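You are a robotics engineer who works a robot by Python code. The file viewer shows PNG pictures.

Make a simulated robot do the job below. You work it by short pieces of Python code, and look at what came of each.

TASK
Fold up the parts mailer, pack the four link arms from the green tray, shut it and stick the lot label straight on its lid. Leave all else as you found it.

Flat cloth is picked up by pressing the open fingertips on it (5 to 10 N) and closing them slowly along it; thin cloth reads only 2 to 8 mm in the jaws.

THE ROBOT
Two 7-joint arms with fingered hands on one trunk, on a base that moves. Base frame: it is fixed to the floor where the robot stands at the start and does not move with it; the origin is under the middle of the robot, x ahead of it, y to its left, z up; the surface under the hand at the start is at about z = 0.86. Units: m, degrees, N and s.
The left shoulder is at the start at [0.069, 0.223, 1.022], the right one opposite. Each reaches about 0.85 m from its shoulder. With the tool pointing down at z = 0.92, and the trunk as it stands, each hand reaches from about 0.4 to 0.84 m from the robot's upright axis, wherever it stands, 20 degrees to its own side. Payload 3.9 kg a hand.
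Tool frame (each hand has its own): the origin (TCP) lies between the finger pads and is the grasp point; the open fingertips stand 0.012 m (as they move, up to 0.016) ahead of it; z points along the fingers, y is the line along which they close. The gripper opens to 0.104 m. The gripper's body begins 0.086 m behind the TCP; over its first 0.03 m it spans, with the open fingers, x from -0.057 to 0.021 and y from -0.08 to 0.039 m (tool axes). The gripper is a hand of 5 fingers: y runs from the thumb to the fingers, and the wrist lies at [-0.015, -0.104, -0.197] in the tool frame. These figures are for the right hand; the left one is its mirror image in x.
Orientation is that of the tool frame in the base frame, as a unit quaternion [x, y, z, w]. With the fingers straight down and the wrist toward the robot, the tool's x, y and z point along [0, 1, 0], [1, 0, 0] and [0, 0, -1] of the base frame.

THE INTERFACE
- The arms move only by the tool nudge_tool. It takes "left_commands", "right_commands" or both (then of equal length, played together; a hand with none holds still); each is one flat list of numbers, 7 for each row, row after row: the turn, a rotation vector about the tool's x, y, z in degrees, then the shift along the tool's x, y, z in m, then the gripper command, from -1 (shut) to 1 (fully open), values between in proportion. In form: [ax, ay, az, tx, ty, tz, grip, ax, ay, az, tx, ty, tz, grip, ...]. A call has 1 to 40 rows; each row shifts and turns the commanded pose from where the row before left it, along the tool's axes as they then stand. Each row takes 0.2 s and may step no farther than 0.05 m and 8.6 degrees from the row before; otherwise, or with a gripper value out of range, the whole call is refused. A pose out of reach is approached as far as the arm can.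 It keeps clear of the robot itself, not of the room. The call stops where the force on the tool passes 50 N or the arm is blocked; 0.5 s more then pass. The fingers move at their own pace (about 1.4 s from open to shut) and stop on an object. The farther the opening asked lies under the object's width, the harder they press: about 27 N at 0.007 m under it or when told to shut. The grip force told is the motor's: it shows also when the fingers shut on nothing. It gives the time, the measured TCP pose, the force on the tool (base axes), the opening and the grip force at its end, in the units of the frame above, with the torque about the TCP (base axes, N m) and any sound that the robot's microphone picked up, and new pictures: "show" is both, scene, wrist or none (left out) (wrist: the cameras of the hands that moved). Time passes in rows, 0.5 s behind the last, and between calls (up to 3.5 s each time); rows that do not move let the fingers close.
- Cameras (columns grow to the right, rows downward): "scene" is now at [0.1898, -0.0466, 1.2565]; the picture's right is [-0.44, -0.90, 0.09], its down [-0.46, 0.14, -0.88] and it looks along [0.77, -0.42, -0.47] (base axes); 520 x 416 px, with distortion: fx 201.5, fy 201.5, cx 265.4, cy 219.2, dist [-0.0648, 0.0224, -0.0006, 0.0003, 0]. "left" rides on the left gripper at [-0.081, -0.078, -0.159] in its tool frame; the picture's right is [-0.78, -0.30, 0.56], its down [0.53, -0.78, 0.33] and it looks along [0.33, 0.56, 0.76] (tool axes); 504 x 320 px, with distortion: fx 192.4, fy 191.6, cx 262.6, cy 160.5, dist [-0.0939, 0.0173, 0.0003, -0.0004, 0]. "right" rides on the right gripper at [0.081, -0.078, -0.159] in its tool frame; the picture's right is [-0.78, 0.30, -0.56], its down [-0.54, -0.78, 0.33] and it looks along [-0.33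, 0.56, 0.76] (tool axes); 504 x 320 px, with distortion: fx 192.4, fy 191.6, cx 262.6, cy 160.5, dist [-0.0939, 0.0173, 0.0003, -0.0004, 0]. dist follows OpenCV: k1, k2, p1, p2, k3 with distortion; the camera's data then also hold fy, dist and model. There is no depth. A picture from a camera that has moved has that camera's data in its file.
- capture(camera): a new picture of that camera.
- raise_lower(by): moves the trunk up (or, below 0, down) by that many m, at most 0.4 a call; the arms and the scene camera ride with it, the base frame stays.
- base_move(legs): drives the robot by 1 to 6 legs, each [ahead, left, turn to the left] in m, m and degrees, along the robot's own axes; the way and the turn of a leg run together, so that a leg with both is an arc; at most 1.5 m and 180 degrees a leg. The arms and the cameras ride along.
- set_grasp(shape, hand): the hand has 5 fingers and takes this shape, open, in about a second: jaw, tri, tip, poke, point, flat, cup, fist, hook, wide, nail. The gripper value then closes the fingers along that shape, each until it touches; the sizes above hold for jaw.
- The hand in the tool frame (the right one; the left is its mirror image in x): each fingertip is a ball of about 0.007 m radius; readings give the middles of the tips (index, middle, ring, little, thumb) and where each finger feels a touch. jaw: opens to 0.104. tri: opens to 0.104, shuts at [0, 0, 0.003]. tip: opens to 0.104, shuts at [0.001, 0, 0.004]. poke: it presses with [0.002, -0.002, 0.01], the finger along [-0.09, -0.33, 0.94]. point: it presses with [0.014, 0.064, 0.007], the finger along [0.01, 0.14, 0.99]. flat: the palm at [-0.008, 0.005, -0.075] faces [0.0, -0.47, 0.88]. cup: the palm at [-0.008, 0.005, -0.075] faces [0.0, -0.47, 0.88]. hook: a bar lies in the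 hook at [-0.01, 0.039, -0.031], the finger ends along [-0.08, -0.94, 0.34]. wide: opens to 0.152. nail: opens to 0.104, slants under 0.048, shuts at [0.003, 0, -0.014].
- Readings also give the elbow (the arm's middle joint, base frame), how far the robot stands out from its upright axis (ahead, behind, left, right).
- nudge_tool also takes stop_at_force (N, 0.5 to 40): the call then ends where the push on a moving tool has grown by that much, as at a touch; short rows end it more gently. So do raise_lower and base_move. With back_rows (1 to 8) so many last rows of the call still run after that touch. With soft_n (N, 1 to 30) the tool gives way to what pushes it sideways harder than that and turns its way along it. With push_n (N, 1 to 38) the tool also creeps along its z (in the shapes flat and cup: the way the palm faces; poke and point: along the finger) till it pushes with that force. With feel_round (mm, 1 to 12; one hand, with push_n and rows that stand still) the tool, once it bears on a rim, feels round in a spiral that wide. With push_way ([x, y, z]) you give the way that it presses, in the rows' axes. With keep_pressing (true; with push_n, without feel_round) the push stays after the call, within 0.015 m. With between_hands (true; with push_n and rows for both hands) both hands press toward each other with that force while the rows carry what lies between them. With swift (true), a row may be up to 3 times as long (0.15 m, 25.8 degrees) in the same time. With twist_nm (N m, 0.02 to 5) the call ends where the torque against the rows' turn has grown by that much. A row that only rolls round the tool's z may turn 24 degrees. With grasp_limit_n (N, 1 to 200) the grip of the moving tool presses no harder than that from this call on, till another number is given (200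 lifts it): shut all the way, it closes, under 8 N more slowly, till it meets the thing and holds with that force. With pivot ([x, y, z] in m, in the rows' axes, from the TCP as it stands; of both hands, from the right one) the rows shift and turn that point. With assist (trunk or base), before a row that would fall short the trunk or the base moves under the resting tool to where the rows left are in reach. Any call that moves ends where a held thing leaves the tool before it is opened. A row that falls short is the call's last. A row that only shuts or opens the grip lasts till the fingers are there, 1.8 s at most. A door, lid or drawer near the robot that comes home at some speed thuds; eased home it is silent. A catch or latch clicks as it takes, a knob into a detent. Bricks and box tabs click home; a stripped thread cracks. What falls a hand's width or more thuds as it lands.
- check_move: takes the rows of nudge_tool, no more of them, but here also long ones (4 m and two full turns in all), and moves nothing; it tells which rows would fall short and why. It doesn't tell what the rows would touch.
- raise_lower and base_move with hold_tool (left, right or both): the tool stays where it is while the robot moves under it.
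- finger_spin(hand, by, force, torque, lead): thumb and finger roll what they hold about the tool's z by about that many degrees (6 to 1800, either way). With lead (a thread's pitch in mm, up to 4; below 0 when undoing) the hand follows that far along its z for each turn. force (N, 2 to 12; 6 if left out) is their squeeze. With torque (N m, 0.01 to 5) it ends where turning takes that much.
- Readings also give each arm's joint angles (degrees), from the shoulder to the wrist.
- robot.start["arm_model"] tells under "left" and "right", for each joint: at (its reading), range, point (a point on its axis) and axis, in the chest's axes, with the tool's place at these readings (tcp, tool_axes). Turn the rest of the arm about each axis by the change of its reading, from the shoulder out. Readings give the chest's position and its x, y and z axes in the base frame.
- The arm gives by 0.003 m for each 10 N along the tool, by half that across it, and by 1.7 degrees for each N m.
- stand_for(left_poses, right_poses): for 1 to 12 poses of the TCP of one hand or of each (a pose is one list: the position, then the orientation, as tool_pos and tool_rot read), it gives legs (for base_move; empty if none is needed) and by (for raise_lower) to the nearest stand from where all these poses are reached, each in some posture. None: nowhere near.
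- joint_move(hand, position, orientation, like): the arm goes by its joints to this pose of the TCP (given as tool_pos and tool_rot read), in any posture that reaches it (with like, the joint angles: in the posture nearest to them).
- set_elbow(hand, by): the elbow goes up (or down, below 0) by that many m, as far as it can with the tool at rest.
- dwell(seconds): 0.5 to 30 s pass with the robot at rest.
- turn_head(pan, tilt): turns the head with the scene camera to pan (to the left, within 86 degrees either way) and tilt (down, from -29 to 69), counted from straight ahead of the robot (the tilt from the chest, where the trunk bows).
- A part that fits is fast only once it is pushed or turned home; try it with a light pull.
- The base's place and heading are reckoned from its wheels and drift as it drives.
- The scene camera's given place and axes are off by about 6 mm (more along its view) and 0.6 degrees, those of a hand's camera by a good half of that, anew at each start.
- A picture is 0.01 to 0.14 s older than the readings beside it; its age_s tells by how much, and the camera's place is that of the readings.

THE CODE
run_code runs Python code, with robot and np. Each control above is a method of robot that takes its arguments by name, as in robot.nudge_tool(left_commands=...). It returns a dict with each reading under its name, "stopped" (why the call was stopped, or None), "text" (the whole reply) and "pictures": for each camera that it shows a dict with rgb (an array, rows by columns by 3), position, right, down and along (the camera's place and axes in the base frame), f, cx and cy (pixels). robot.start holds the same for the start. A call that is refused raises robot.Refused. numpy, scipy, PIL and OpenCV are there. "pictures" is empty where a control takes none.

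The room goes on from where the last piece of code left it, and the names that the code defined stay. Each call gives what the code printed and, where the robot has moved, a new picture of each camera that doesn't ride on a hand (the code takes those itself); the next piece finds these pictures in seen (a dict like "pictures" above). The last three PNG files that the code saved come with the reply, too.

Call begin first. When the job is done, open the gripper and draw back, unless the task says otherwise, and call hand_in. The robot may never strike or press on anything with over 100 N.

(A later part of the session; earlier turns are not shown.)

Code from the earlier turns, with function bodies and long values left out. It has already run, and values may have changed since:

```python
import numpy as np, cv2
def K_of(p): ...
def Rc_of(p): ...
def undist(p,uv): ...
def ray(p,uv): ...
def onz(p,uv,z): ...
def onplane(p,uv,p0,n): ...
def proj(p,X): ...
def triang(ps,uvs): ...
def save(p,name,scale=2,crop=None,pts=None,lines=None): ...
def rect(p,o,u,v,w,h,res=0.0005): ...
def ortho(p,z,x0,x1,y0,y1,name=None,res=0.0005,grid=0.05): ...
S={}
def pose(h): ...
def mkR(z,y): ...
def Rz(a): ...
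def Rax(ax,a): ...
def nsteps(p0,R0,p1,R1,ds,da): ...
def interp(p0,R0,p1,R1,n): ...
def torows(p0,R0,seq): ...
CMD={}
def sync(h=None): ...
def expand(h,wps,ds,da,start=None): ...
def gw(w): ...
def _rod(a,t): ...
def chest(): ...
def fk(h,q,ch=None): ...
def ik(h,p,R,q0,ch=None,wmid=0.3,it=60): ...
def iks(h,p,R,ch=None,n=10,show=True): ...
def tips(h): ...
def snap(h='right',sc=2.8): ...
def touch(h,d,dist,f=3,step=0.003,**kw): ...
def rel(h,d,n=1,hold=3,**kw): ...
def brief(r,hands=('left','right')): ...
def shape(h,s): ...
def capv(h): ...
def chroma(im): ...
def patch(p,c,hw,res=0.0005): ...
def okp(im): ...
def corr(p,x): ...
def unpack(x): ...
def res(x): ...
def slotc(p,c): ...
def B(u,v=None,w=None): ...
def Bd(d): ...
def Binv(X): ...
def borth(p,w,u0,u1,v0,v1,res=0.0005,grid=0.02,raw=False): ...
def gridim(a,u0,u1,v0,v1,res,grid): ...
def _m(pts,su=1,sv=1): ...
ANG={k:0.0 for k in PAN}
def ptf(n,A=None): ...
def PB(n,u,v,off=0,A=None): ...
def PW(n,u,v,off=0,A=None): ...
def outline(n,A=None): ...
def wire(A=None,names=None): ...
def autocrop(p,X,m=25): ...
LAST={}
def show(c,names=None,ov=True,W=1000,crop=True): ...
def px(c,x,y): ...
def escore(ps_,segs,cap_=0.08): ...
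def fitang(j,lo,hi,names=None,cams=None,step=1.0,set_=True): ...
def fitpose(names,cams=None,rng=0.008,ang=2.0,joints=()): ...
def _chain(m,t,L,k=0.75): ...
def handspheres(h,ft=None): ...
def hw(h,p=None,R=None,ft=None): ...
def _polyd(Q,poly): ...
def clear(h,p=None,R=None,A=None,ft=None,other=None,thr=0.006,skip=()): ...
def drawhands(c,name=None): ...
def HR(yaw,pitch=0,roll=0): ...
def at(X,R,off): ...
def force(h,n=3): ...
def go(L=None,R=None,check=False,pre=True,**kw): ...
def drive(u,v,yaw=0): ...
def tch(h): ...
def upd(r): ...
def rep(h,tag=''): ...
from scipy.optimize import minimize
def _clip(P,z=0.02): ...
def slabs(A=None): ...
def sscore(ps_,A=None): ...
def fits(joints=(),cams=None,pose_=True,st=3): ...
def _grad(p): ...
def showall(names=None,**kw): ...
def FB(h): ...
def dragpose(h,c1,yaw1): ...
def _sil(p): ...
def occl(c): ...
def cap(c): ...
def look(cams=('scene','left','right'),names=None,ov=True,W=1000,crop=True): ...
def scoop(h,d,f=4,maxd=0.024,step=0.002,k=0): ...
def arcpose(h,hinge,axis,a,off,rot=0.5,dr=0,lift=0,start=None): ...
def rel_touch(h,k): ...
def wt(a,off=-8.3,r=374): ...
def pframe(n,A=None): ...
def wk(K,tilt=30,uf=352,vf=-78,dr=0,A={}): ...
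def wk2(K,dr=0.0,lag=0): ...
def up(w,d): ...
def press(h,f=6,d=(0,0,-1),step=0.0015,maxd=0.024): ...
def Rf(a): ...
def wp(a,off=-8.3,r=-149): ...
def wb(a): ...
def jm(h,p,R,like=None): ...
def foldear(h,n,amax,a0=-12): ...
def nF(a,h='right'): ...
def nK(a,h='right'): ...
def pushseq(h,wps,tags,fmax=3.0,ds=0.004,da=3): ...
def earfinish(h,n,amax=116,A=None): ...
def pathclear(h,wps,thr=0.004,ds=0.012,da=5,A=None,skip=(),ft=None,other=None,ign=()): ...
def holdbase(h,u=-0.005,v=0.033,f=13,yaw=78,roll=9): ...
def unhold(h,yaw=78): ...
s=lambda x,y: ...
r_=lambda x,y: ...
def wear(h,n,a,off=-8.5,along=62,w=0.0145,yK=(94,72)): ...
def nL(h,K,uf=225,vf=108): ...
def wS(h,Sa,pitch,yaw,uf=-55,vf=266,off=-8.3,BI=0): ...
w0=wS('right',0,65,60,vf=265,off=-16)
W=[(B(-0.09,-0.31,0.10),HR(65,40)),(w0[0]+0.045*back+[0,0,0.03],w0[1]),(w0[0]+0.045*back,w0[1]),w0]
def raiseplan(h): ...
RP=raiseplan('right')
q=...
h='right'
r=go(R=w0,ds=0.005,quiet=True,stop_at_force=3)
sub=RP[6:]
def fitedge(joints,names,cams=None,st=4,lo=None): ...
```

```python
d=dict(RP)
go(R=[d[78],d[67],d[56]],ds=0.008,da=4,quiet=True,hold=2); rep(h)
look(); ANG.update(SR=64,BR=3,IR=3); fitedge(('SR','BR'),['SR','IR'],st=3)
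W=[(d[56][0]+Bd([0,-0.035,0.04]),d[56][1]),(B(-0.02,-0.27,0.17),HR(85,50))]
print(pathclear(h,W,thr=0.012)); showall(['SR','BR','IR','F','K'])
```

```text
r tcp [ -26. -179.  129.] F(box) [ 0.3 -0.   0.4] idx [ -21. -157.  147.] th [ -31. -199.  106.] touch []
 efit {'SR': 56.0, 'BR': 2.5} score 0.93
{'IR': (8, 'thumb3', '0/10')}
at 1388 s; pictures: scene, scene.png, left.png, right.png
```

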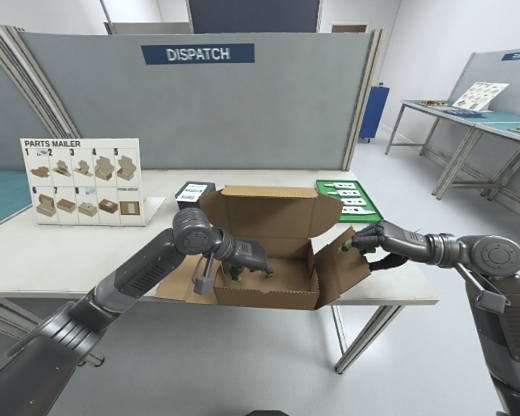

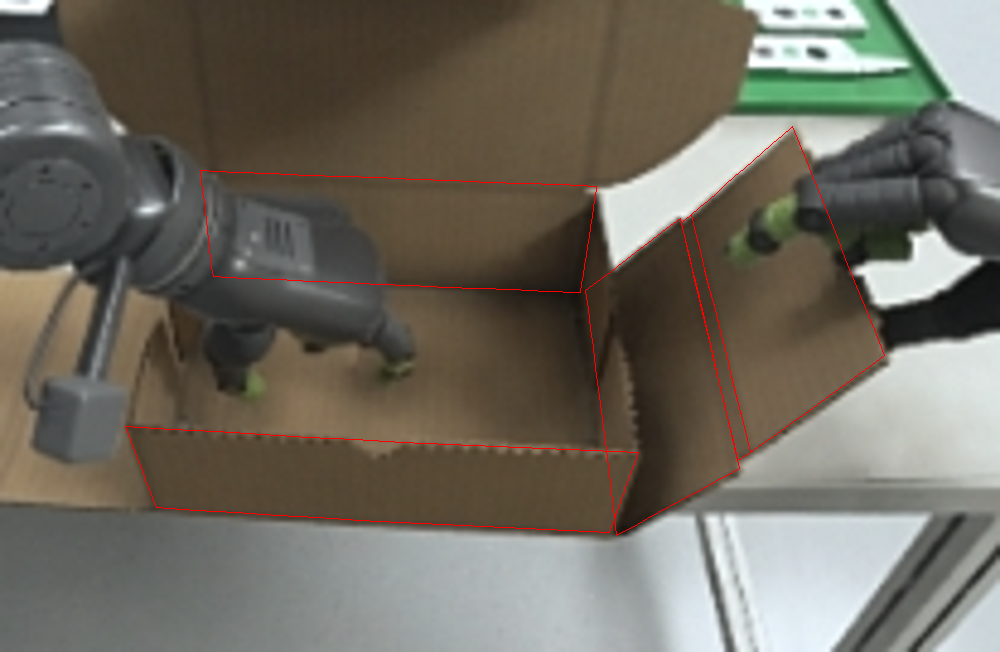

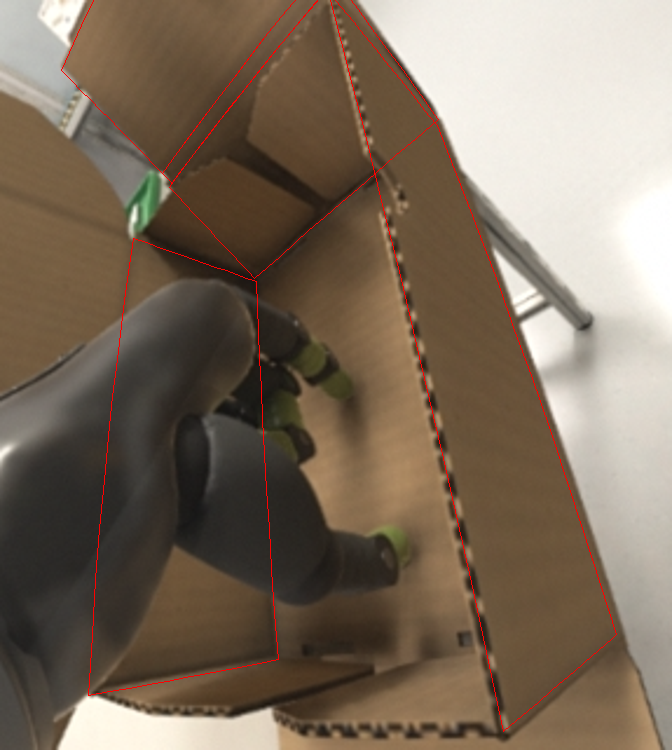

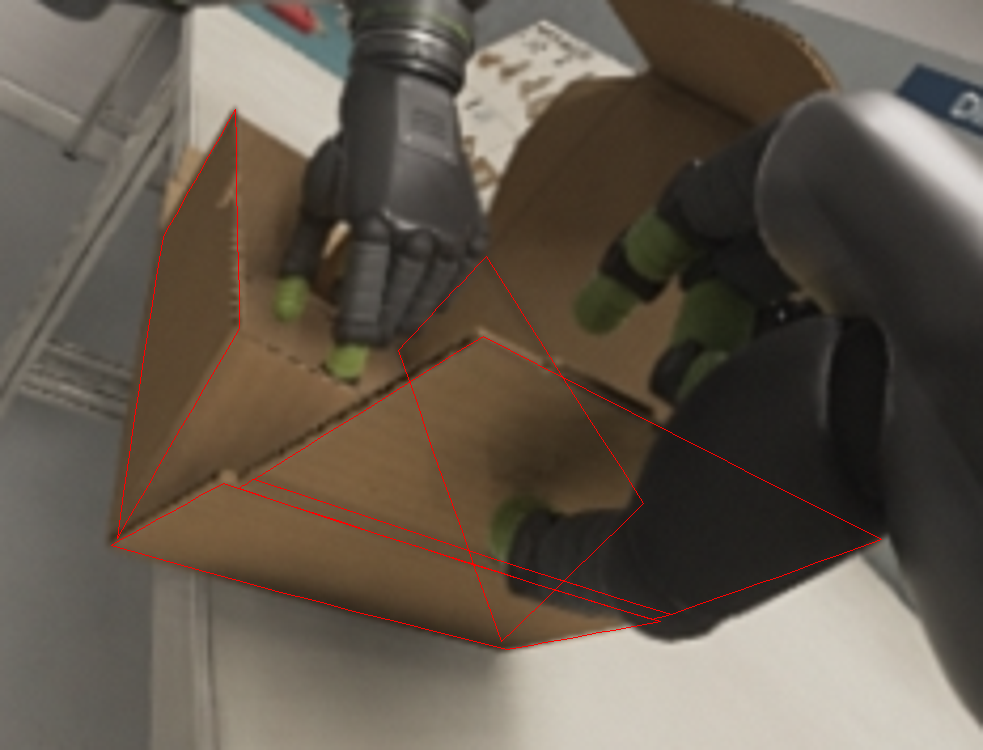

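```python
go(R=[W[0],(B(-0.02,-0.30,0.19),HR(85,50))],ds=0.015,quiet=True,free=True)
FT={}
for sh in ('tri','jaw'):
    shape('right',sh); FT[sh]={}
    for w in (0.104,0.08,0.06,0.045,0.03,0.012):
        go(R=(None,None,gw(w)),quiet=True,hold=3); FT[sh][w]=np.array(S['right_fingertips'])
    print(sh); 
    for w,f in FT[sh].items(): print(w,np.round(f*1000).astype(int).tolist())
rep('left')
```

```text
r err [ 0.0032  0.0025 -0.0022] 0.3deg
tri
0.104 [[9, 57, 3], [-9, 60, 4], [-25, -7, -55], [-36, -9, -62], [0, -60, 1]]
0.08 [[9, 47, 4], [-9, 47, 4], [-25, -7, -55], [-36, -9, -62], [0, -48, 3]]
0.06 [[7, 38, 4], [-9, 37, 4], [-25, -7, -55], [-36, -9, -62], [0, -38, 3]]
0.045 [[9, 30, 4], [-9, 29, 3], [-25, -7, -55], [-36, -9, -62], [0, -32, 3]]
0.03 [[8, 22, 4], [-9, 21, 4], [-25, -7, -55], [-37, -8, -62], [0, -23, 4]]
0.012 [[10, 14, 4], [-9, 13, 4], [-25, -7, -55], [-37, -8, -62], [1, -14, 2]]
jaw
0.104 [[6, 58, 4], [-12, 59, 3], [-28, 59, 1], [-43, 59, -19], [-1, -59, 2]]
0.08 [[6, 47, 4], [-10, 47, 4], [-27, 48, 0], [-42, 45, -14], [0, -48, 3]]
0.06 [[5, 37, 4], [-10, 37, 4], [-26, 38, 0], [-43, 36, -11], [1, -38, 4]]
0.045 [[6, 30, 4], [-11, 30, 5], [-27, 31, 0], [-42, 32, -12], [0, -31, 3]]
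0.03 [[6, 22, 4], [-11, 22, 4], [-27, 22, 0], [-43, 25, -12], [-1, -23, 4]]
0.012 [[5, 13, 4], [-12, 12, 4], [-27, 14, 0], [-43, 15, -12], [0, -14, 3]]
 l tcp [-6. 41. 15.] F(box) [-0.3 -3.  15.8] idx [ 4.  1. 10.] th [-12.  76.  12.] touch ['i', 't']
at 1410 s; pictures: scene
```

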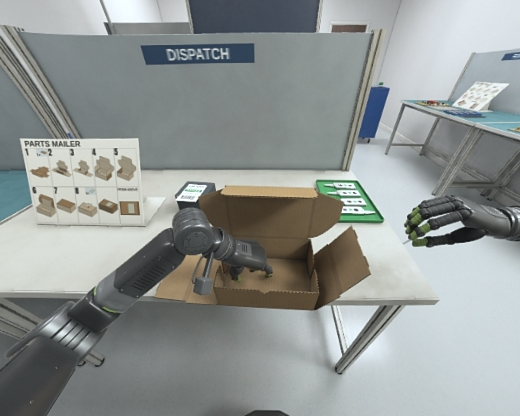

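```python
def ftj(w,h='right',sh='jaw'):
    ws=sorted(FT[sh]); F=np.array([FT[sh][x] for x in ws]); out=np.array([[np.interp(w,ws,F[:,i,j]) for j in range(3)] for i in range(5)])
    if h=='left': out[:,0]*=-1
    return out
def angs(h,Sa,th):
    n='L' if h=='left' else 'R'; b=min(0.55*th,92); return {'S'+n:Sa,'B'+n:b,'I'+n:th-b}
def wI(h,Sa,th,pitch=None,w=0.06,wt=None,r=48,u=-12,off=-8.3,vt=125.8):
    s=1 if h=='left' else -1; n='L' if s>0 else 'R'; A=angs(h,Sa,th)
    X=PB('I'+n,u,s*(205+r),off,A)
    if wt is not None:
        dv=vt/1000-s*X[1]; dw=X[2]-wt/1000; pitch=np.degrees(np.arctan2(dw,dv)); w=max(np.hypot(dv,dw)-0.015,0.0)
    R=HR(-s*90,pitch)
    return (at(B(X),R,[0,w/2+0.0075,0.004]),R,gw(w)),w,pitch,A
h='right'
B1=[(50,5,74,.05),(60,5,72,.05),(70,8,68,.05),(80,10,62,.05),(89,13,56,.05),(90,26,50,.054),(90,40,46,.058),(90,54,42,.062),(90,68,38,.066),(90,80,33,.066)]
B2=[(90,92,60),(90,105,58),(90,118,55),(90,130,51),(90,142,46),(90,153,41),(90,162,38),(90,170,36),(90,180,34)]
q=S['right_joint angles']
for x in B1+B2:
    wp,w,pi,A=wI(h,*x) if len(x)==4 else wI(h,x[0],x[1],wt=x[2])
    q,e,mg,pts=ik(h,wp[0],wp[1],q); print(x,'w %.3f pitch %.0f'%(w,pi),clear(h,wp[0],wp[1],A=A,ft=ftj(w),thr=0.012),np.round(q),round(mg),round(e,3))
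```

```text
(50, 5, 74, 0.05) w 0.050 pitch 74 {'IR': '-2 middle2', 'table': '-17 wrist'} [ 24.  22.  13.  81. 131. -96. -72.] 19 0.0
(60, 5, 72, 0.05) w 0.050 pitch 72 {'IR': '-1 middle3', 'table': '5 wrist'} [ 24.  22.  12.  86. 129. -93. -69.] 22 0.0
(70, 8, 68, 0.05) w 0.050 pitch 68 {'IR': '-1 middle3'} [ 25.  23.   9.  91. 126. -89. -65.] 26 0.0
(80, 10, 62, 0.05) w 0.050 pitch 62 {'IR': '-1 middle3'} [ 27.  25.   5.  95. 122. -85. -62.] 30 0.0
(89, 13, 56, 0.05) w 0.050 pitch 56 {'IR': '-1 middle3'} [ 30.  27.  -0.  99. 118. -81. -58.] 34 0.0
(90, 26, 50, 0.054) w 0.054 pitch 50 {'IR': '-1 middle3'} [ 32.  31.  -5. 101. 115. -79. -55.] 36 0.0
(90, 40, 46, 0.058) w 0.058 pitch 46 {'IR': '0 middle3'} [ 34.  33.  -9. 102. 113. -77. -53.] 38 0.0
(90, 54, 42, 0.062) w 0.062 pitch 42 {'SR': '12 thumb3', 'IR': '0 middle3'} [ 36.  35. -13. 103. 111. -76. -52.] 39 0.0
(90, 68, 38, 0.066) w 0.066 pitch 38 {'SR': '10 thumb3', 'IR': '0 middle3'} [ 38.  37. -18. 104. 110. -74. -51.] 40 0.0
(90, 80, 33, 0.066) w 0.066 pitch 33 {'FR': '11 thumb3', 'SR': '9 thumb3', 'IR': '0 middle3'} [ 42.  39. -23. 105. 108. -73. -48.] 39 0.0
(90, 92, 60) w 0.056 pitch 28 {'FR': '4 thumb3', 'SR': '1 thumb3', 'IR': '-1 middle3'} [ 47.  41. -30. 106. 106. -72. -45.] 38 0.0
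(90, 105, 58) w 0.053 pitch 20 {'FR': '4 thumb3', 'SR': '1 thumb3', 'IR': '-1 middle3'} [ 55.  44. -40. 106. 104. -71. -41.] 38 0.0
(90, 118, 55) w 0.049 pitch 13 {'FR': '4 thumb3', 'SR': '1 thumb3', 'IR': '0 middle3'} [ 63.  46. -49. 107. 102. -70. -37.] 37 0.0
(90, 130, 51) w 0.044 pitch 8 {'FR': '4 thumb3', 'SR': '1 thumb3', 'IR': '0 middle3'} [ 69.  46. -56. 107. 101. -70. -35.] 37 0.0
(90, 142, 46) w 0.038 pitch 5 {'FR': '4 thumb3', 'SR': '1 thumb3', 'BR': '11 thumb2', 'IR': '-1 middle3'} [ 72.  46. -61. 106. 100. -70. -33.] 38 0.0
(90, 153, 41) w 0.031 pitch 3 {'FR': '4 thumb3', 'SR': '1 thumb3', 'BR': '10 thumb1', 'IR': '-1 middle3'} [ 74.  46. -63. 106.  99. -70. -33.] 38 0.0
(90, 162, 38) w 0.025 pitch 0 {'FR': '3 thumb3', 'SR': '1 thumb3', 'BR': '8 thumb1', 'IR': '-1 middle3'} [ 75.  46. -65. 106.  99. -71. -32.] 38 0.0
(90, 170, 36) w 0.018 pitch -1 {'FR': '3 thumb3', 'SR': '1 thumb3', 'BR': '7 thumb1', 'IR': '-1 middle3'} [ 77.  46. -67. 106.  98. -71. -31.] 38 0.0
(90, 180, 34) w 0.010 pitch -2 {'FR': '4 thumb3', 'KR': '8 ring3', 'SR': '2 thumb3', 'BR': '8 thumb1', 'IR': '0 middle3'} [ 77.  46. -68. 106.  98. -72. -32.] 38 0.0
at 1410 s; pictures: none, as the robot has not moved
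```

```python
B1=[(50,5,57,.05,None,73),(60,5,57,.05,None,70),(70,8,57,.05,None,62),(80,10,56,.05,None,54),(89,13,54,.05)]+B1[5:]
for x in B1[:5]:
    wp,w,pi,A=wI(h,*x); print(x,clear(h,wp[0],wp[1],A=A,ft=ftj(w),thr=0.03))
w0=wI(h,*B1[0])[0]
go(R=(None,None,gw(0.05)),quiet=True,hold=2)
W=[(w0[0]+Bd([0,-0.04,0.02]),w0[1]),(w0[0]+Bd([0,-0.012,0]),w0[1])]
cl=pathclear(h,W,thr=0.025); print(cl)
if all(c[0]>3 for c in cl.values()):
    go(R=W,ds=0.015,quiet=True,free=True)
    ok=pushseq(h,[wI(h,*x)[0] for x in B1[:8]],[x[:2] for x in B1[:8]],fmax=5,ds=0.005)
    rep('left'); ANG.update(angs(h,90,54))
    look(); fitedge(('BR','IR'),['SR','BR','IR'],st=5); showall(['SR','BR','IR','F','K'])
```

```text
(50, 5, 57, 0.05, None, 73) {'IR': '-3 middle3'}
(60, 5, 57, 0.05, None, 70) {'IR': '-2 middle3'}
(70, 8, 57, 0.05, None, 62) {'IR': '-1 middle3'}
(80, 10, 56, 0.05, None, 54) {'IR': '-1 middle3'}
(89, 13, 54, 0.05) {'SR': '28 thumb3', 'BR': '28 thumb3', 'IR': '-1 middle3'}
{}
(50, 5) r tcp [ -12. -243.   99.] F(box) [-0.2  0.1  0. ] idx [ -18. -222.  124.] th [ -12. -258.   70.] touch []
(60, 5) r tcp [ -11. -217.  113.] F(box) [ 0.1  0.2 -0.4] idx [ -17. -197.  138.] th [ -11. -233.   84.] touch []
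(70, 8) r tcp [ -11. -189.  118.] F(box) [ 0.3  0.  -0.1] idx [ -17. -168.  143.] th [ -11. -204.   89.] touch ['m']
(80, 10) r tcp [ -13. -162.  118.] F(box) [-0.3 -0.2  0.2] idx [ -19. -141.  143.] th [ -13. -177.   89.] touch ['i']
(89, 13) r tcp [ -13. -136.  113.] F(box) [ 0.8 -1.   0.5] idx [ -19. -115.  137.] th [ -13. -153.   85.] touch ['i']
(90, 26) r tcp [ -12. -126.  112.] F(box) [-0.3 -1.6  1.2] idx [ -18. -100.  137.] th [ -12. -146.   83.] touch ['i']
(90, 40) r tcp [ -11. -117.  107.] F(box) [ 0.3 -2.3  0.7] idx [-17. -89. 130.] th [ -12. -141.   79.] touch ['i', 'm']
(90, 54) r tcp [ -12. -111.  102.] F(box) [ 0.2 -2.3  1.2] idx [-17. -80. 124.] th [ -12. -138.   74.] touch ['m']
 l tcp [-6. 41. 15.] F(box) [-0.3 -2.8 16.1] idx [ 4.  1. 10.] th [-12.  77.  12.] touch ['i', 't']
 efit {'BR': 27.5, 'IR': 23.2} score 1.36
at 1427 s; pictures: scene, scene.png, left.png, right.png
```

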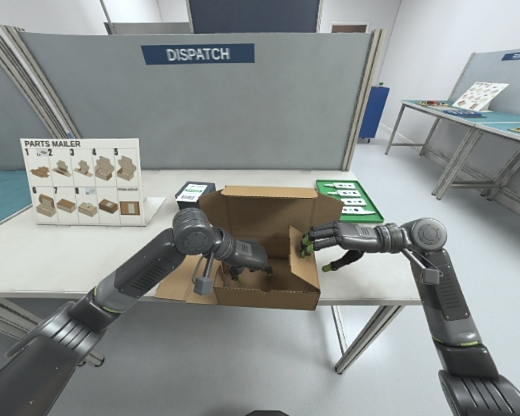

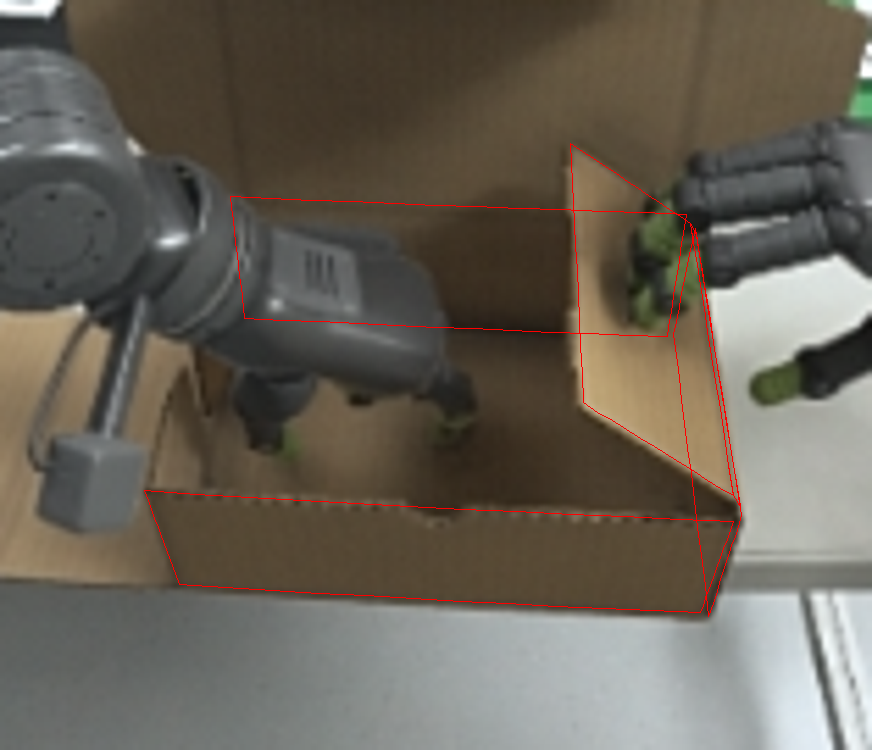

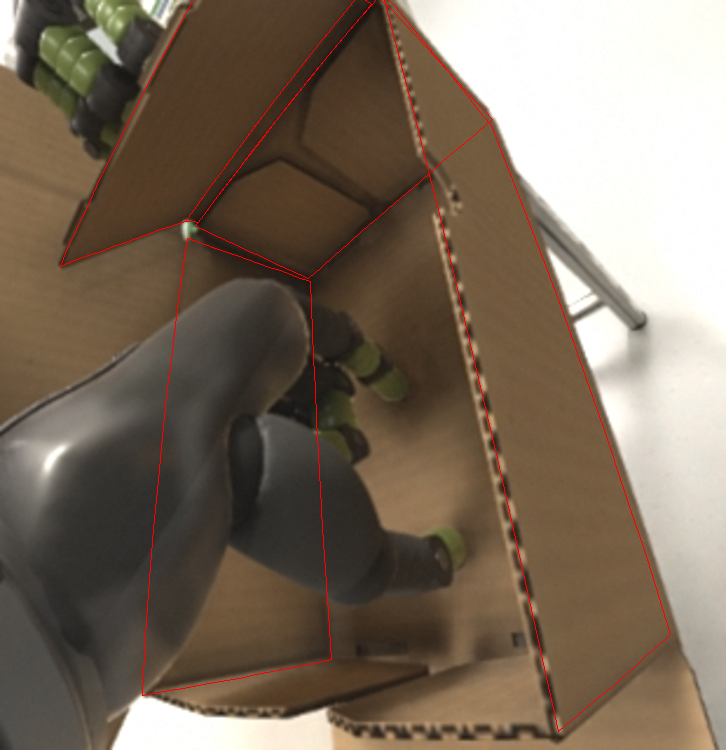

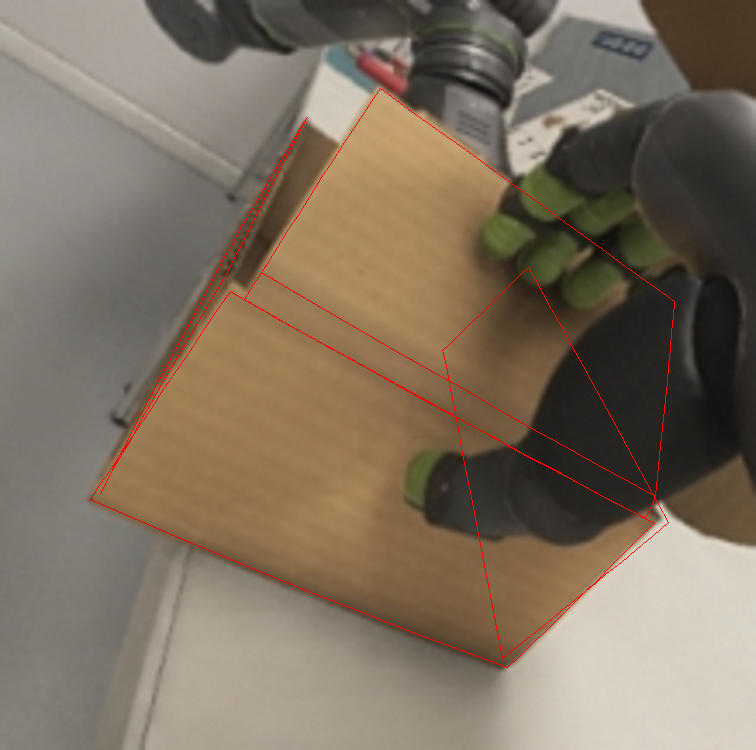

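```python
B2=[(90,92,60),(90,108,57.5),(90,120,54),(90,131,51),(90,142,46),(90,153,41),(90,162,38),(90,170,36),(90,180,34)]
def w2(x,**k): return wI(h,x[0],x[1],wt=x[2],**k)
ok=pushseq(h,[wI(h,*x)[0] for x in B1[8:]]+[w2(x)[0] for x in B2[:4]],[x[:2] for x in B1[8:]+B2[:4]],fmax=6,ds=0.004)
print(S['right_gripper_width'],S['right_finger_force'])
rep('left'); ANG.update(angs(h,90,128))
look(); fitedge(('BR','IR'),['SR','BR','IR'],st=5); showall(['SR','BR','IR','F','K'])
```

```text
(90, 68) r tcp [ -13. -105.   93.] F(box) [ 0.2 -1.   1.5] idx [-19. -72. 116.] th [ -12. -135.   65.] touch ['m']
(90, 80) r tcp [ -12. -100.   85.] F(box) [-0.5  0.5  1.4] idx [-19. -65. 105.] th [ -12. -133.   60.] touch ['m']
(90, 92) r tcp [-12. -96.  82.] F(box) [-0.  -1.   1.3] idx [-18. -63.  95.] th [ -11. -127.   62.] touch ['m']
(90, 108) r tcp [-13. -94.  73.] F(box) [ 0.2 -0.2  1.6] idx [-19. -61.  80.] th [ -13. -127.   59.] touch ['m']
(90, 120) r tcp [-11. -94.  66.] F(box) [-0.1 -0.   2. ] idx [-17. -62.  69.] th [ -10. -125.   56.] touch ['m']
(90, 131) r tcp [-12. -96.  60.] F(box) [ 0.1 -0.2  2. ] idx [-18. -69.  59.] th [ -11. -122.   54.] touch ['i', 'm', 'r', 't']
0.0386 1.3
 l tcp [-6. 41. 15.] F(box) [-0.3 -3.1 16. ] idx [ 4.  2. 11.] th [-12.  77.  12.] touch ['i', 't']
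 efit {'BR': 73.7, 'IR': 55.8} score 0.87
at 1435 s; pictures: scene, scene.png, left.png, right.png
```

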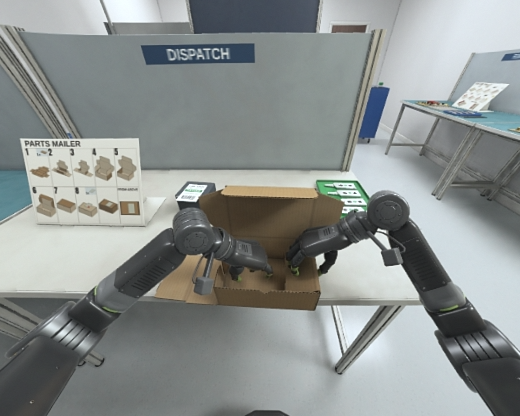

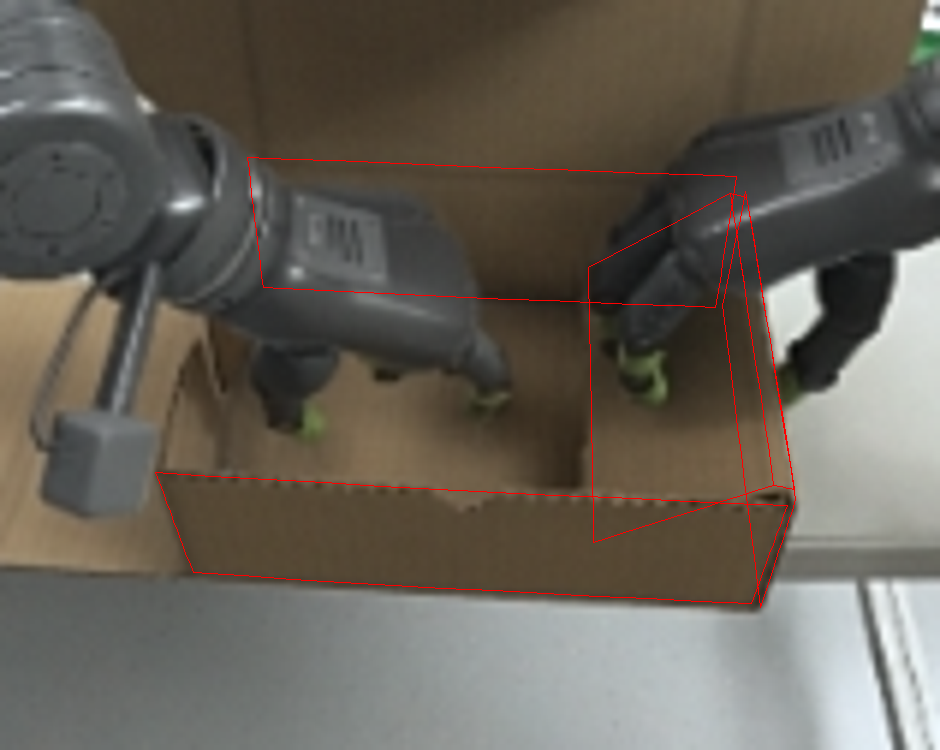

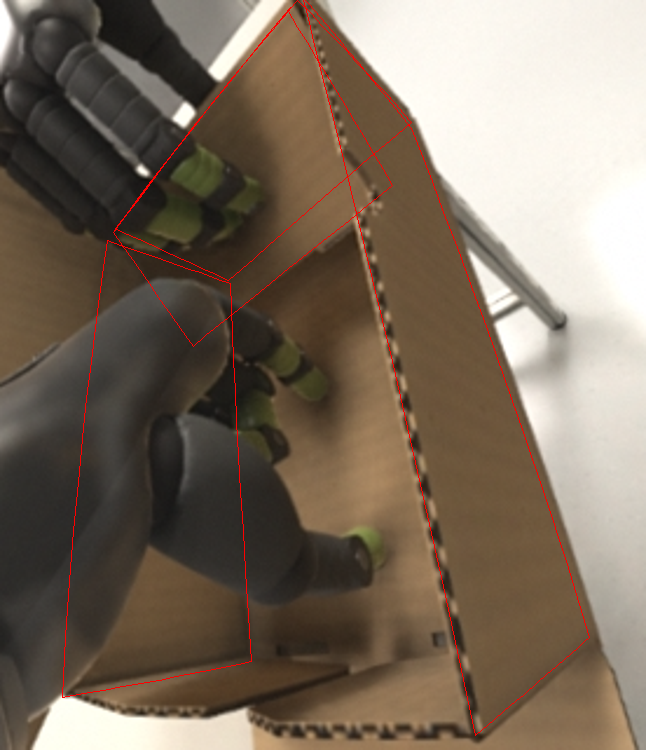

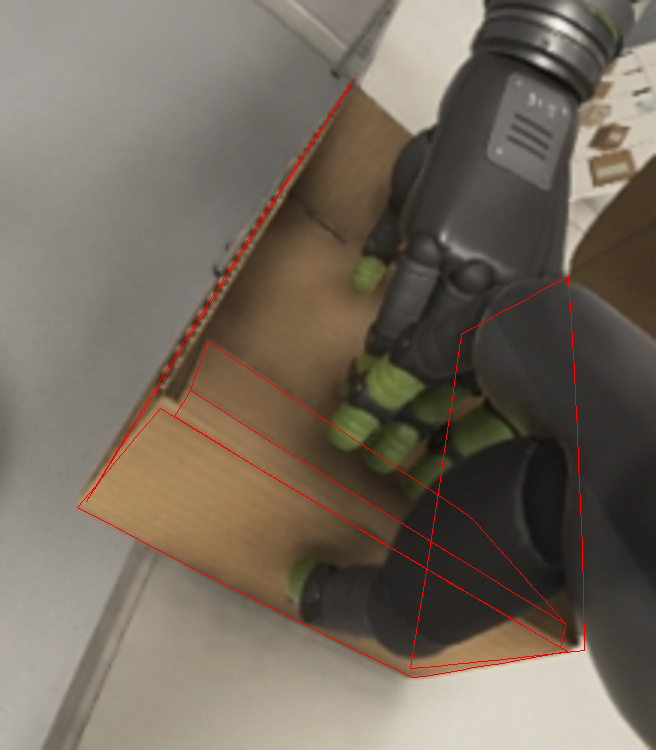

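```python
def snd(r):
    return [l for l in r['text'].split('\n') if any(k in l.lower() for k in ('click','sound','thud','crack','heard','microphone'))]
def stepgo(h,wp,tag,ds=0.003,hold=4,**kw):
    r=go(**{h[0].upper():wp},ds=ds,da=3,hold=hold,quiet=True,**kw); rep(h,str(tag)); print('    w %.4f gf %.1f'%(S[h+'_gripper_width'],S[h+'_finger_force']),snd(r),r['stopped']); return r
for x in B2[4:7]:
    wp=w2(x,vt=124.5)[0]
    stepgo(h,wp,x)
    if np.linalg.norm(FB(h))>9: break
rep('left'); ANG.update(angs(h,90,160))
look(); showall(['SR','BR','IR','F','K'])
```

```text
(90, 142, 46) r tcp [-11. -97.  53.] F(box) [-0.1 -1.5  3.9] idx [-17. -72.  52.] th [ -11. -121.   48.] touch ['m', 'r', 't']
    w 0.0346 gf 0.2 [] None
(90, 153, 41) r tcp [ -12. -100.   47.] F(box) [-0.1 -2.6  4.2] idx [-18. -79.  44.] th [ -13. -122.   43.] touch ['i', 'm', 'r', 't']
    w 0.0290 gf 0.6 [] None
(90, 162, 38) r tcp [ -12. -104.   44.] F(box) [ 0.2 -2.1  4.5] idx [-18. -86.  40.] th [ -12. -123.   41.] touch ['i', 'm', 't']
    w 0.0245 gf 1.2 [] None
 l tcp [-6. 41. 15.] F(box) [ 0.1 -3.4 15.6] idx [ 4.  2. 11.] th [-12.  77.  12.] touch ['i', 't']
at 1441 s; pictures: scene, scene.png, left.png, right.png
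```

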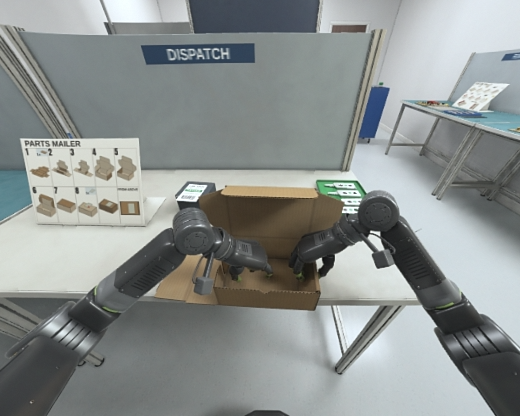

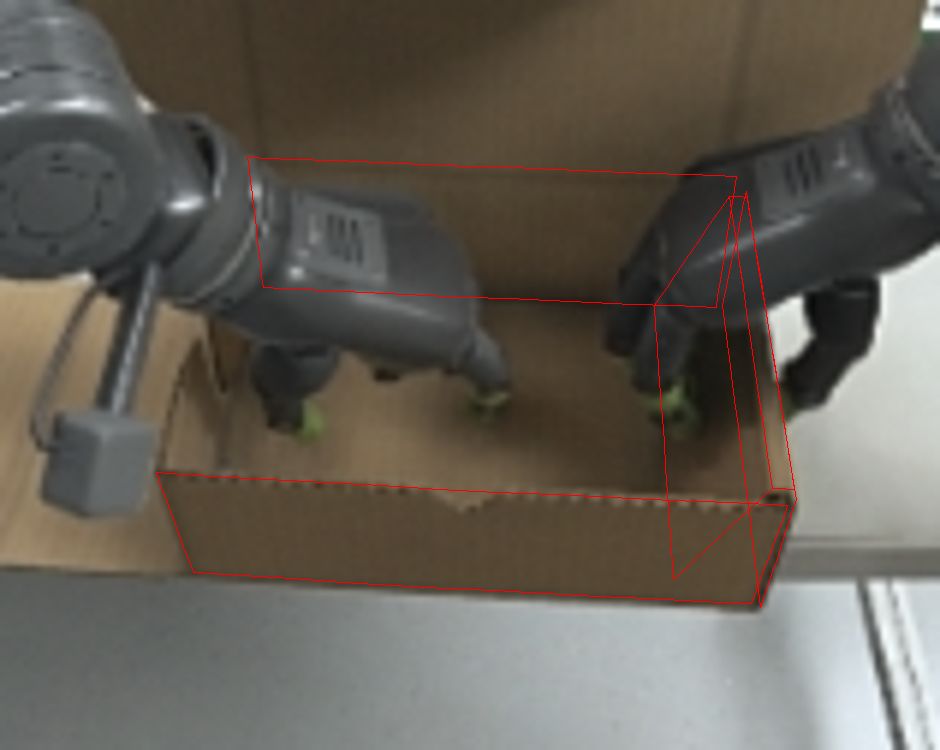

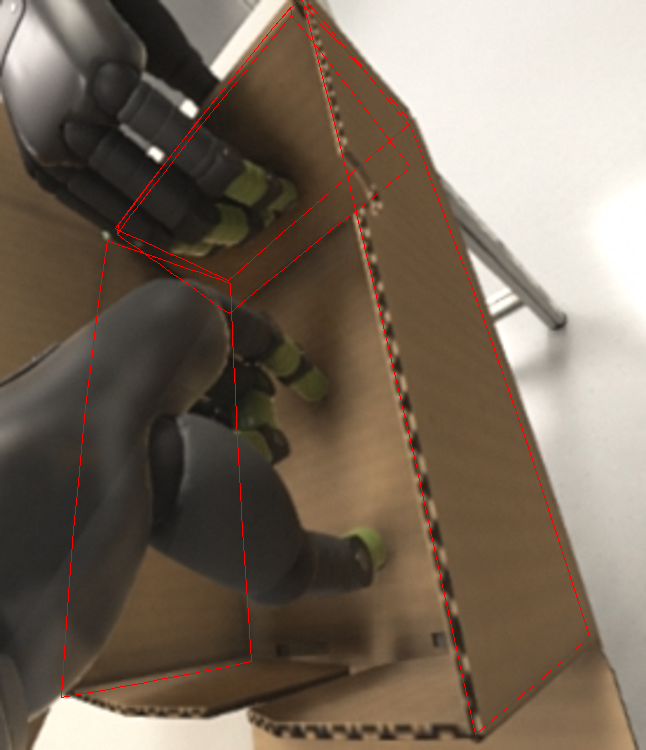

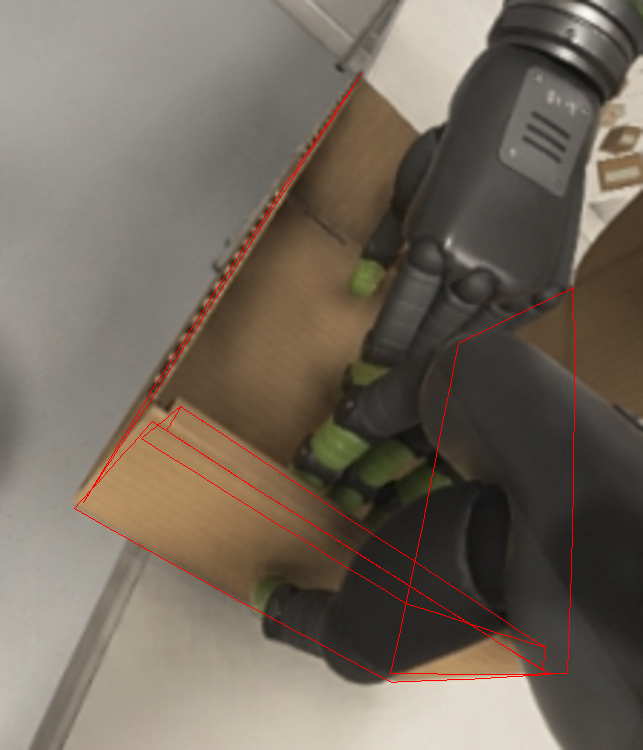

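```python
for x in B2[7:]:
    wp=w2(x,vt=124.5)[0]
    stepgo(h,wp,x)
    if np.linalg.norm(FB(h))>9: break
rep('left'); ANG.update(angs(h,90,180))
look(); showall(['SR','BR','IR','F','K'])
```

```text
(90, 170, 36) r tcp [ -10. -106.   41.] F(box) [0.2 2.4 3.2] idx [-16. -88.  38.] th [ -10. -123.   41.] touch ['i', 'm', 'r', 't']
    w 0.0224 gf 15.3 [] None
 r err [0.0013 0.0044 0.0038] 1.0deg
(90, 180, 34) r tcp [ -11. -108.   41.] F(box) [1.9 7.7 7.3] idx [-17. -90.  38.] th [ -12. -123.   40.] touch ['i', 'm', 'r', 't']
    w 0.0224 gf 14.7 [] None
 l tcp [-5. 43. 14.] F(box) [ 0.3 -4.6 16.4] idx [ 5.  3. 10.] th [-10.  78.  11.] touch ['i', 't']
at 1443 s; pictures: scene, scene.png, left.png, right.png
```

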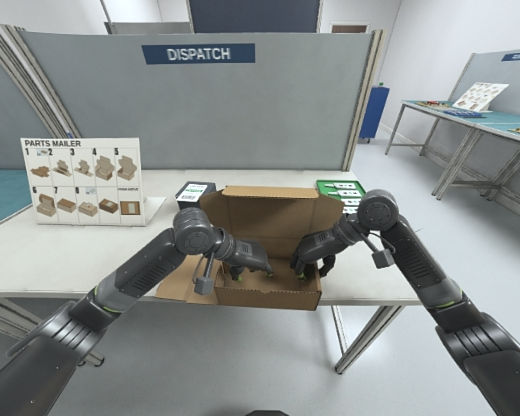

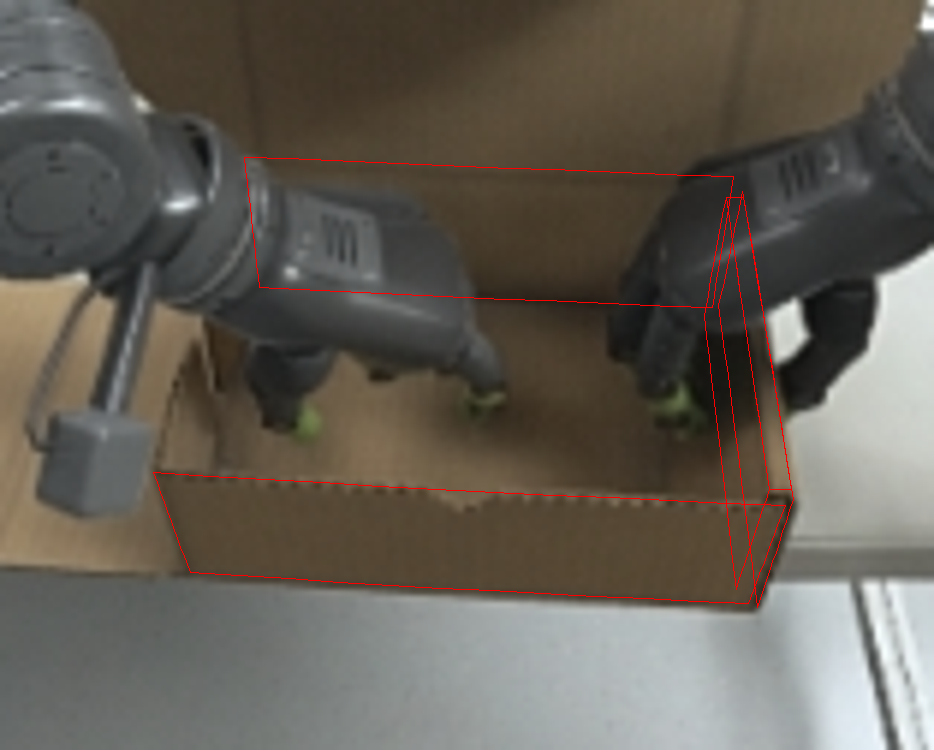

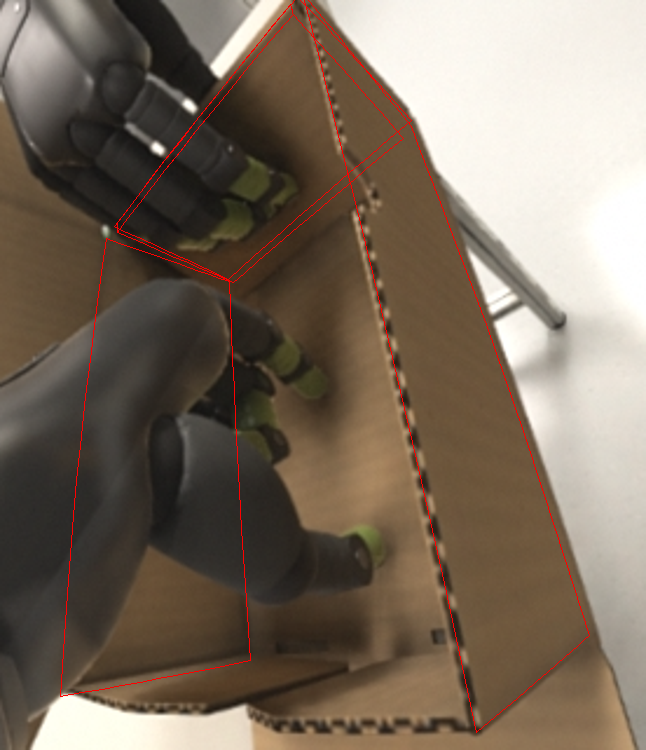

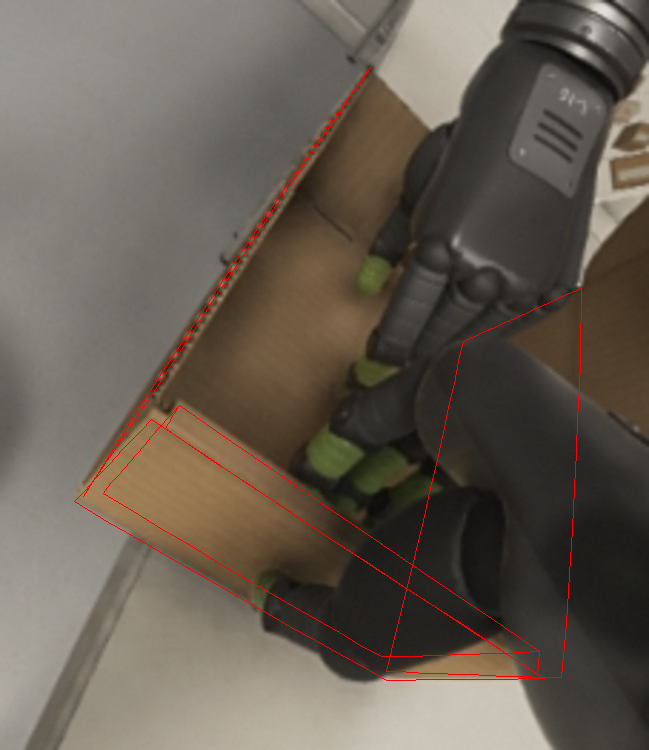

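```python
print(Binv(CMD['right'][0]))
wp=(B(-0.012,-0.1085,0.0415),HR(90,3),gw(0.010))
stepgo(h,wp,'relax')
wp=(B(-0.012,-0.1095,0.042),HR(90,6),-1)
r=stepgo(h,wp,'squeeze',hold=6,grasp_limit_n=200)
rep('left')
look(); showall(['SR','BR','IR','F','K'])
```

```text
[-0.012  -0.1124  0.0375]
relax r tcp [ -11. -108.   42.] F(box) [0.3 0.8 0. ] idx [-17. -90.  38.] th [ -11. -123.   39.] touch ['i', 'm', 'r', 't']
    w 0.0218 gf 14.4 [] None
squeeze r tcp [ -13. -109.   42.] F(box) [-0.6 -1.6  0.1] idx [-19. -95.  40.] th [ -12. -122.   39.] touch ['i', 'm', 'r', 't']
    w 0.0164 gf 26.6 [] None
 l tcp [-5. 41. 14.] F(box) [-0.5 -2.5 15.8] idx [ 5.  2. 11.] th [-10.  77.  11.] touch ['i', 't']
at 1448 s; pictures: scene, scene.png, left.png, right.png
```

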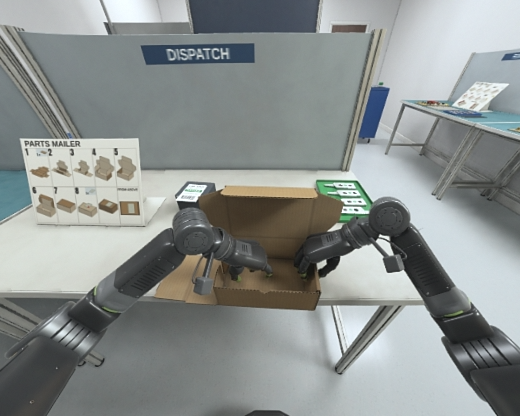

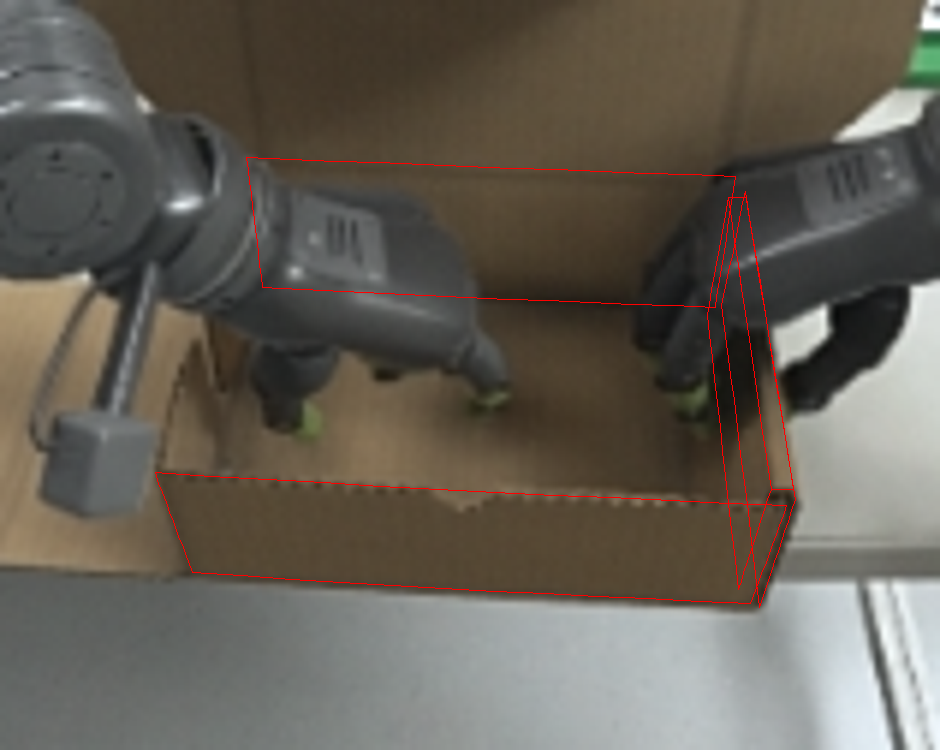

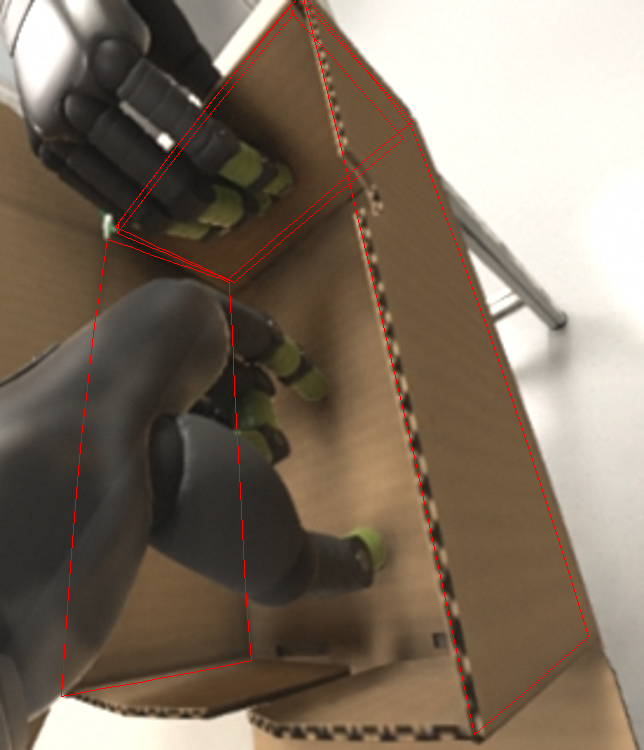

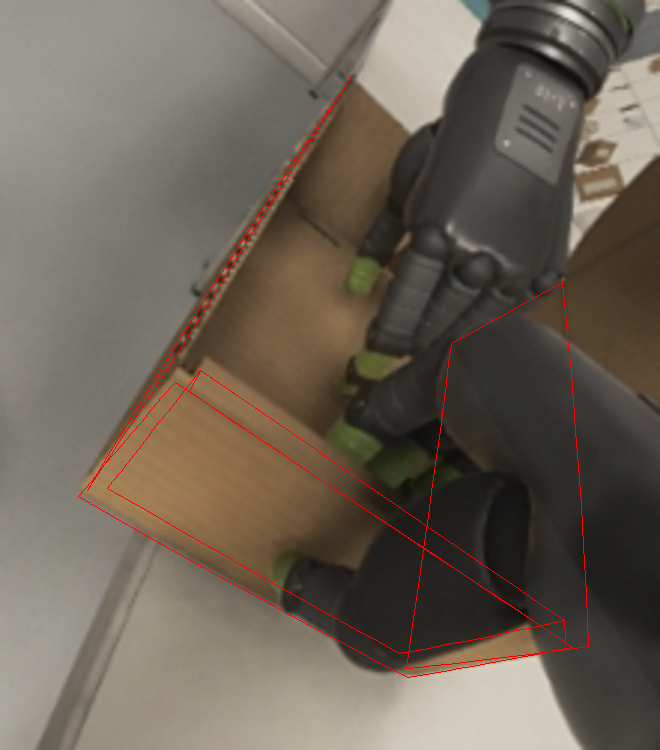

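```python
for pi,v,w in ((9,-0.110,0.042),(12,-0.111,0.0425),(15,-0.1115,0.043)):
    r=stepgo(h,(B(-0.012,v,w),HR(90,pi),-1),pi,hold=5)
    if S['right_gripper_width']<0.0105 or snd(r) or np.linalg.norm(FB(h))>9: break
rep('left'); print(r['text'][:1500])
look(); showall(['SR','BR','IR','F','K'])
```

```text
9 r tcp [ -11. -110.   42.] F(box) [ 0.  -3.1  0.2] idx [ -17. -102.   41.] th [ -11. -119.   40.] touch ['i', 'm', 'r', 'l', 't']
    w 0.0121 gf 26.3 [] None
12 r tcp [ -11. -111.   42.] F(box) [-0.7 -1.2 -0.1] idx [ -16. -101.   41.] th [ -11. -120.   40.] touch ['i', 'm', 'r', 'l', 't']
    w 0.0107 gf 27.1 [] None
15 r tcp [ -13. -111.   42.] F(box) [-0.5 -1.5 -0.2] idx [ -18. -101.   42.] th [ -12. -120.   40.] touch ['i', 'm', 'r', 'l', 't']
    w 0.0103 gf 27.1 [] None
 l tcp [-5. 42. 14.] F(box) [-0.5 -1.8 16.2] idx [ 5.  3. 11.] th [-11.  79.  12.] touch ['i', 't']
clock: 1453.9
left_tool_pos: [0.4203, -0.3832, 0.8747]
left_tool_rot: [0.995, 0.066, 0.081, -0.003]
left_contact_force: [-1.0, -1.4, 16.5]
left_mean force: [-0.6, -1.72, 16.24]
left_torque: [0.2, 0.03, 0.01]
left_gripper_width: 0.065
left_finger_force: 0.2
left_shape: tip
left_fingertips: [[0.0007, 0.0394, 0.0034], [0.0088, -0.0034, -0.0493], [0.0249, -0.0064, -0.0571], [0.0362, -0.0078, -0.0621], [0.0016, -0.0379, 0.0024]]
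left_touch: [[-0.002, 0.0442, 0.0126], -, -, -, [-0.0019, -0.0431, 0.0104]]
left_joint angles: [56.4, 30.1, -47.2, 111.4, 67.5, -80.2, -21.7]
left_elbow: [0.248, -0.0429, 0.9389]
right_tool_pos: [0.4003, -0.5346, 0.903]
right_tool_rot: [0.035, 0.992, 0.125, 0.0]
right_contact_force: [0.0, -1.1, 0.0]
right_mean force: [-0.62, -1.47, -0.15]
right_torque: [-0.19, 0.1, 0.16]
right_gripper_width: 0.0103
right_finger_force: 27.1
right_shape: jaw
right_fingertips: [[0.005, 0.0095, 0.0025], [-0.0106, 0.0092, 0.0036], [-0.0274, 0.0113, -0.0014], [-0.0434, 0.0126, -0.013], [-0.0003, -0.0091, 0.0003]]
right_touch: [[0.0048, 0.0062, 0.0006], [-0.0112, 0.0057, 0.0016], [-0.0275, 0.0062, -0.0021], [-0.0427, 0.0087, -0.0135], [0.0, -0.0038, 0.0024]]
right_joint angles: [44.7, 31.9, -23.0, 105.8, 89.1, -89.2, -40.0]
right_elbow: [0.1843, -0.8083, 0.9043]
right joints allow a turn about the tool's z of: [180.0, -150.0]
trunk travel left (down, up): [-0.228, 0.163]
robot x, y, heading: [-0.0341, -0.414, -1.8]
stands out: [0.502, 0.403, 0.45, 0.467]
chest position: [-0.0349,
at 1454 s; pictures: scene, scene.png, left.png, right.png
```

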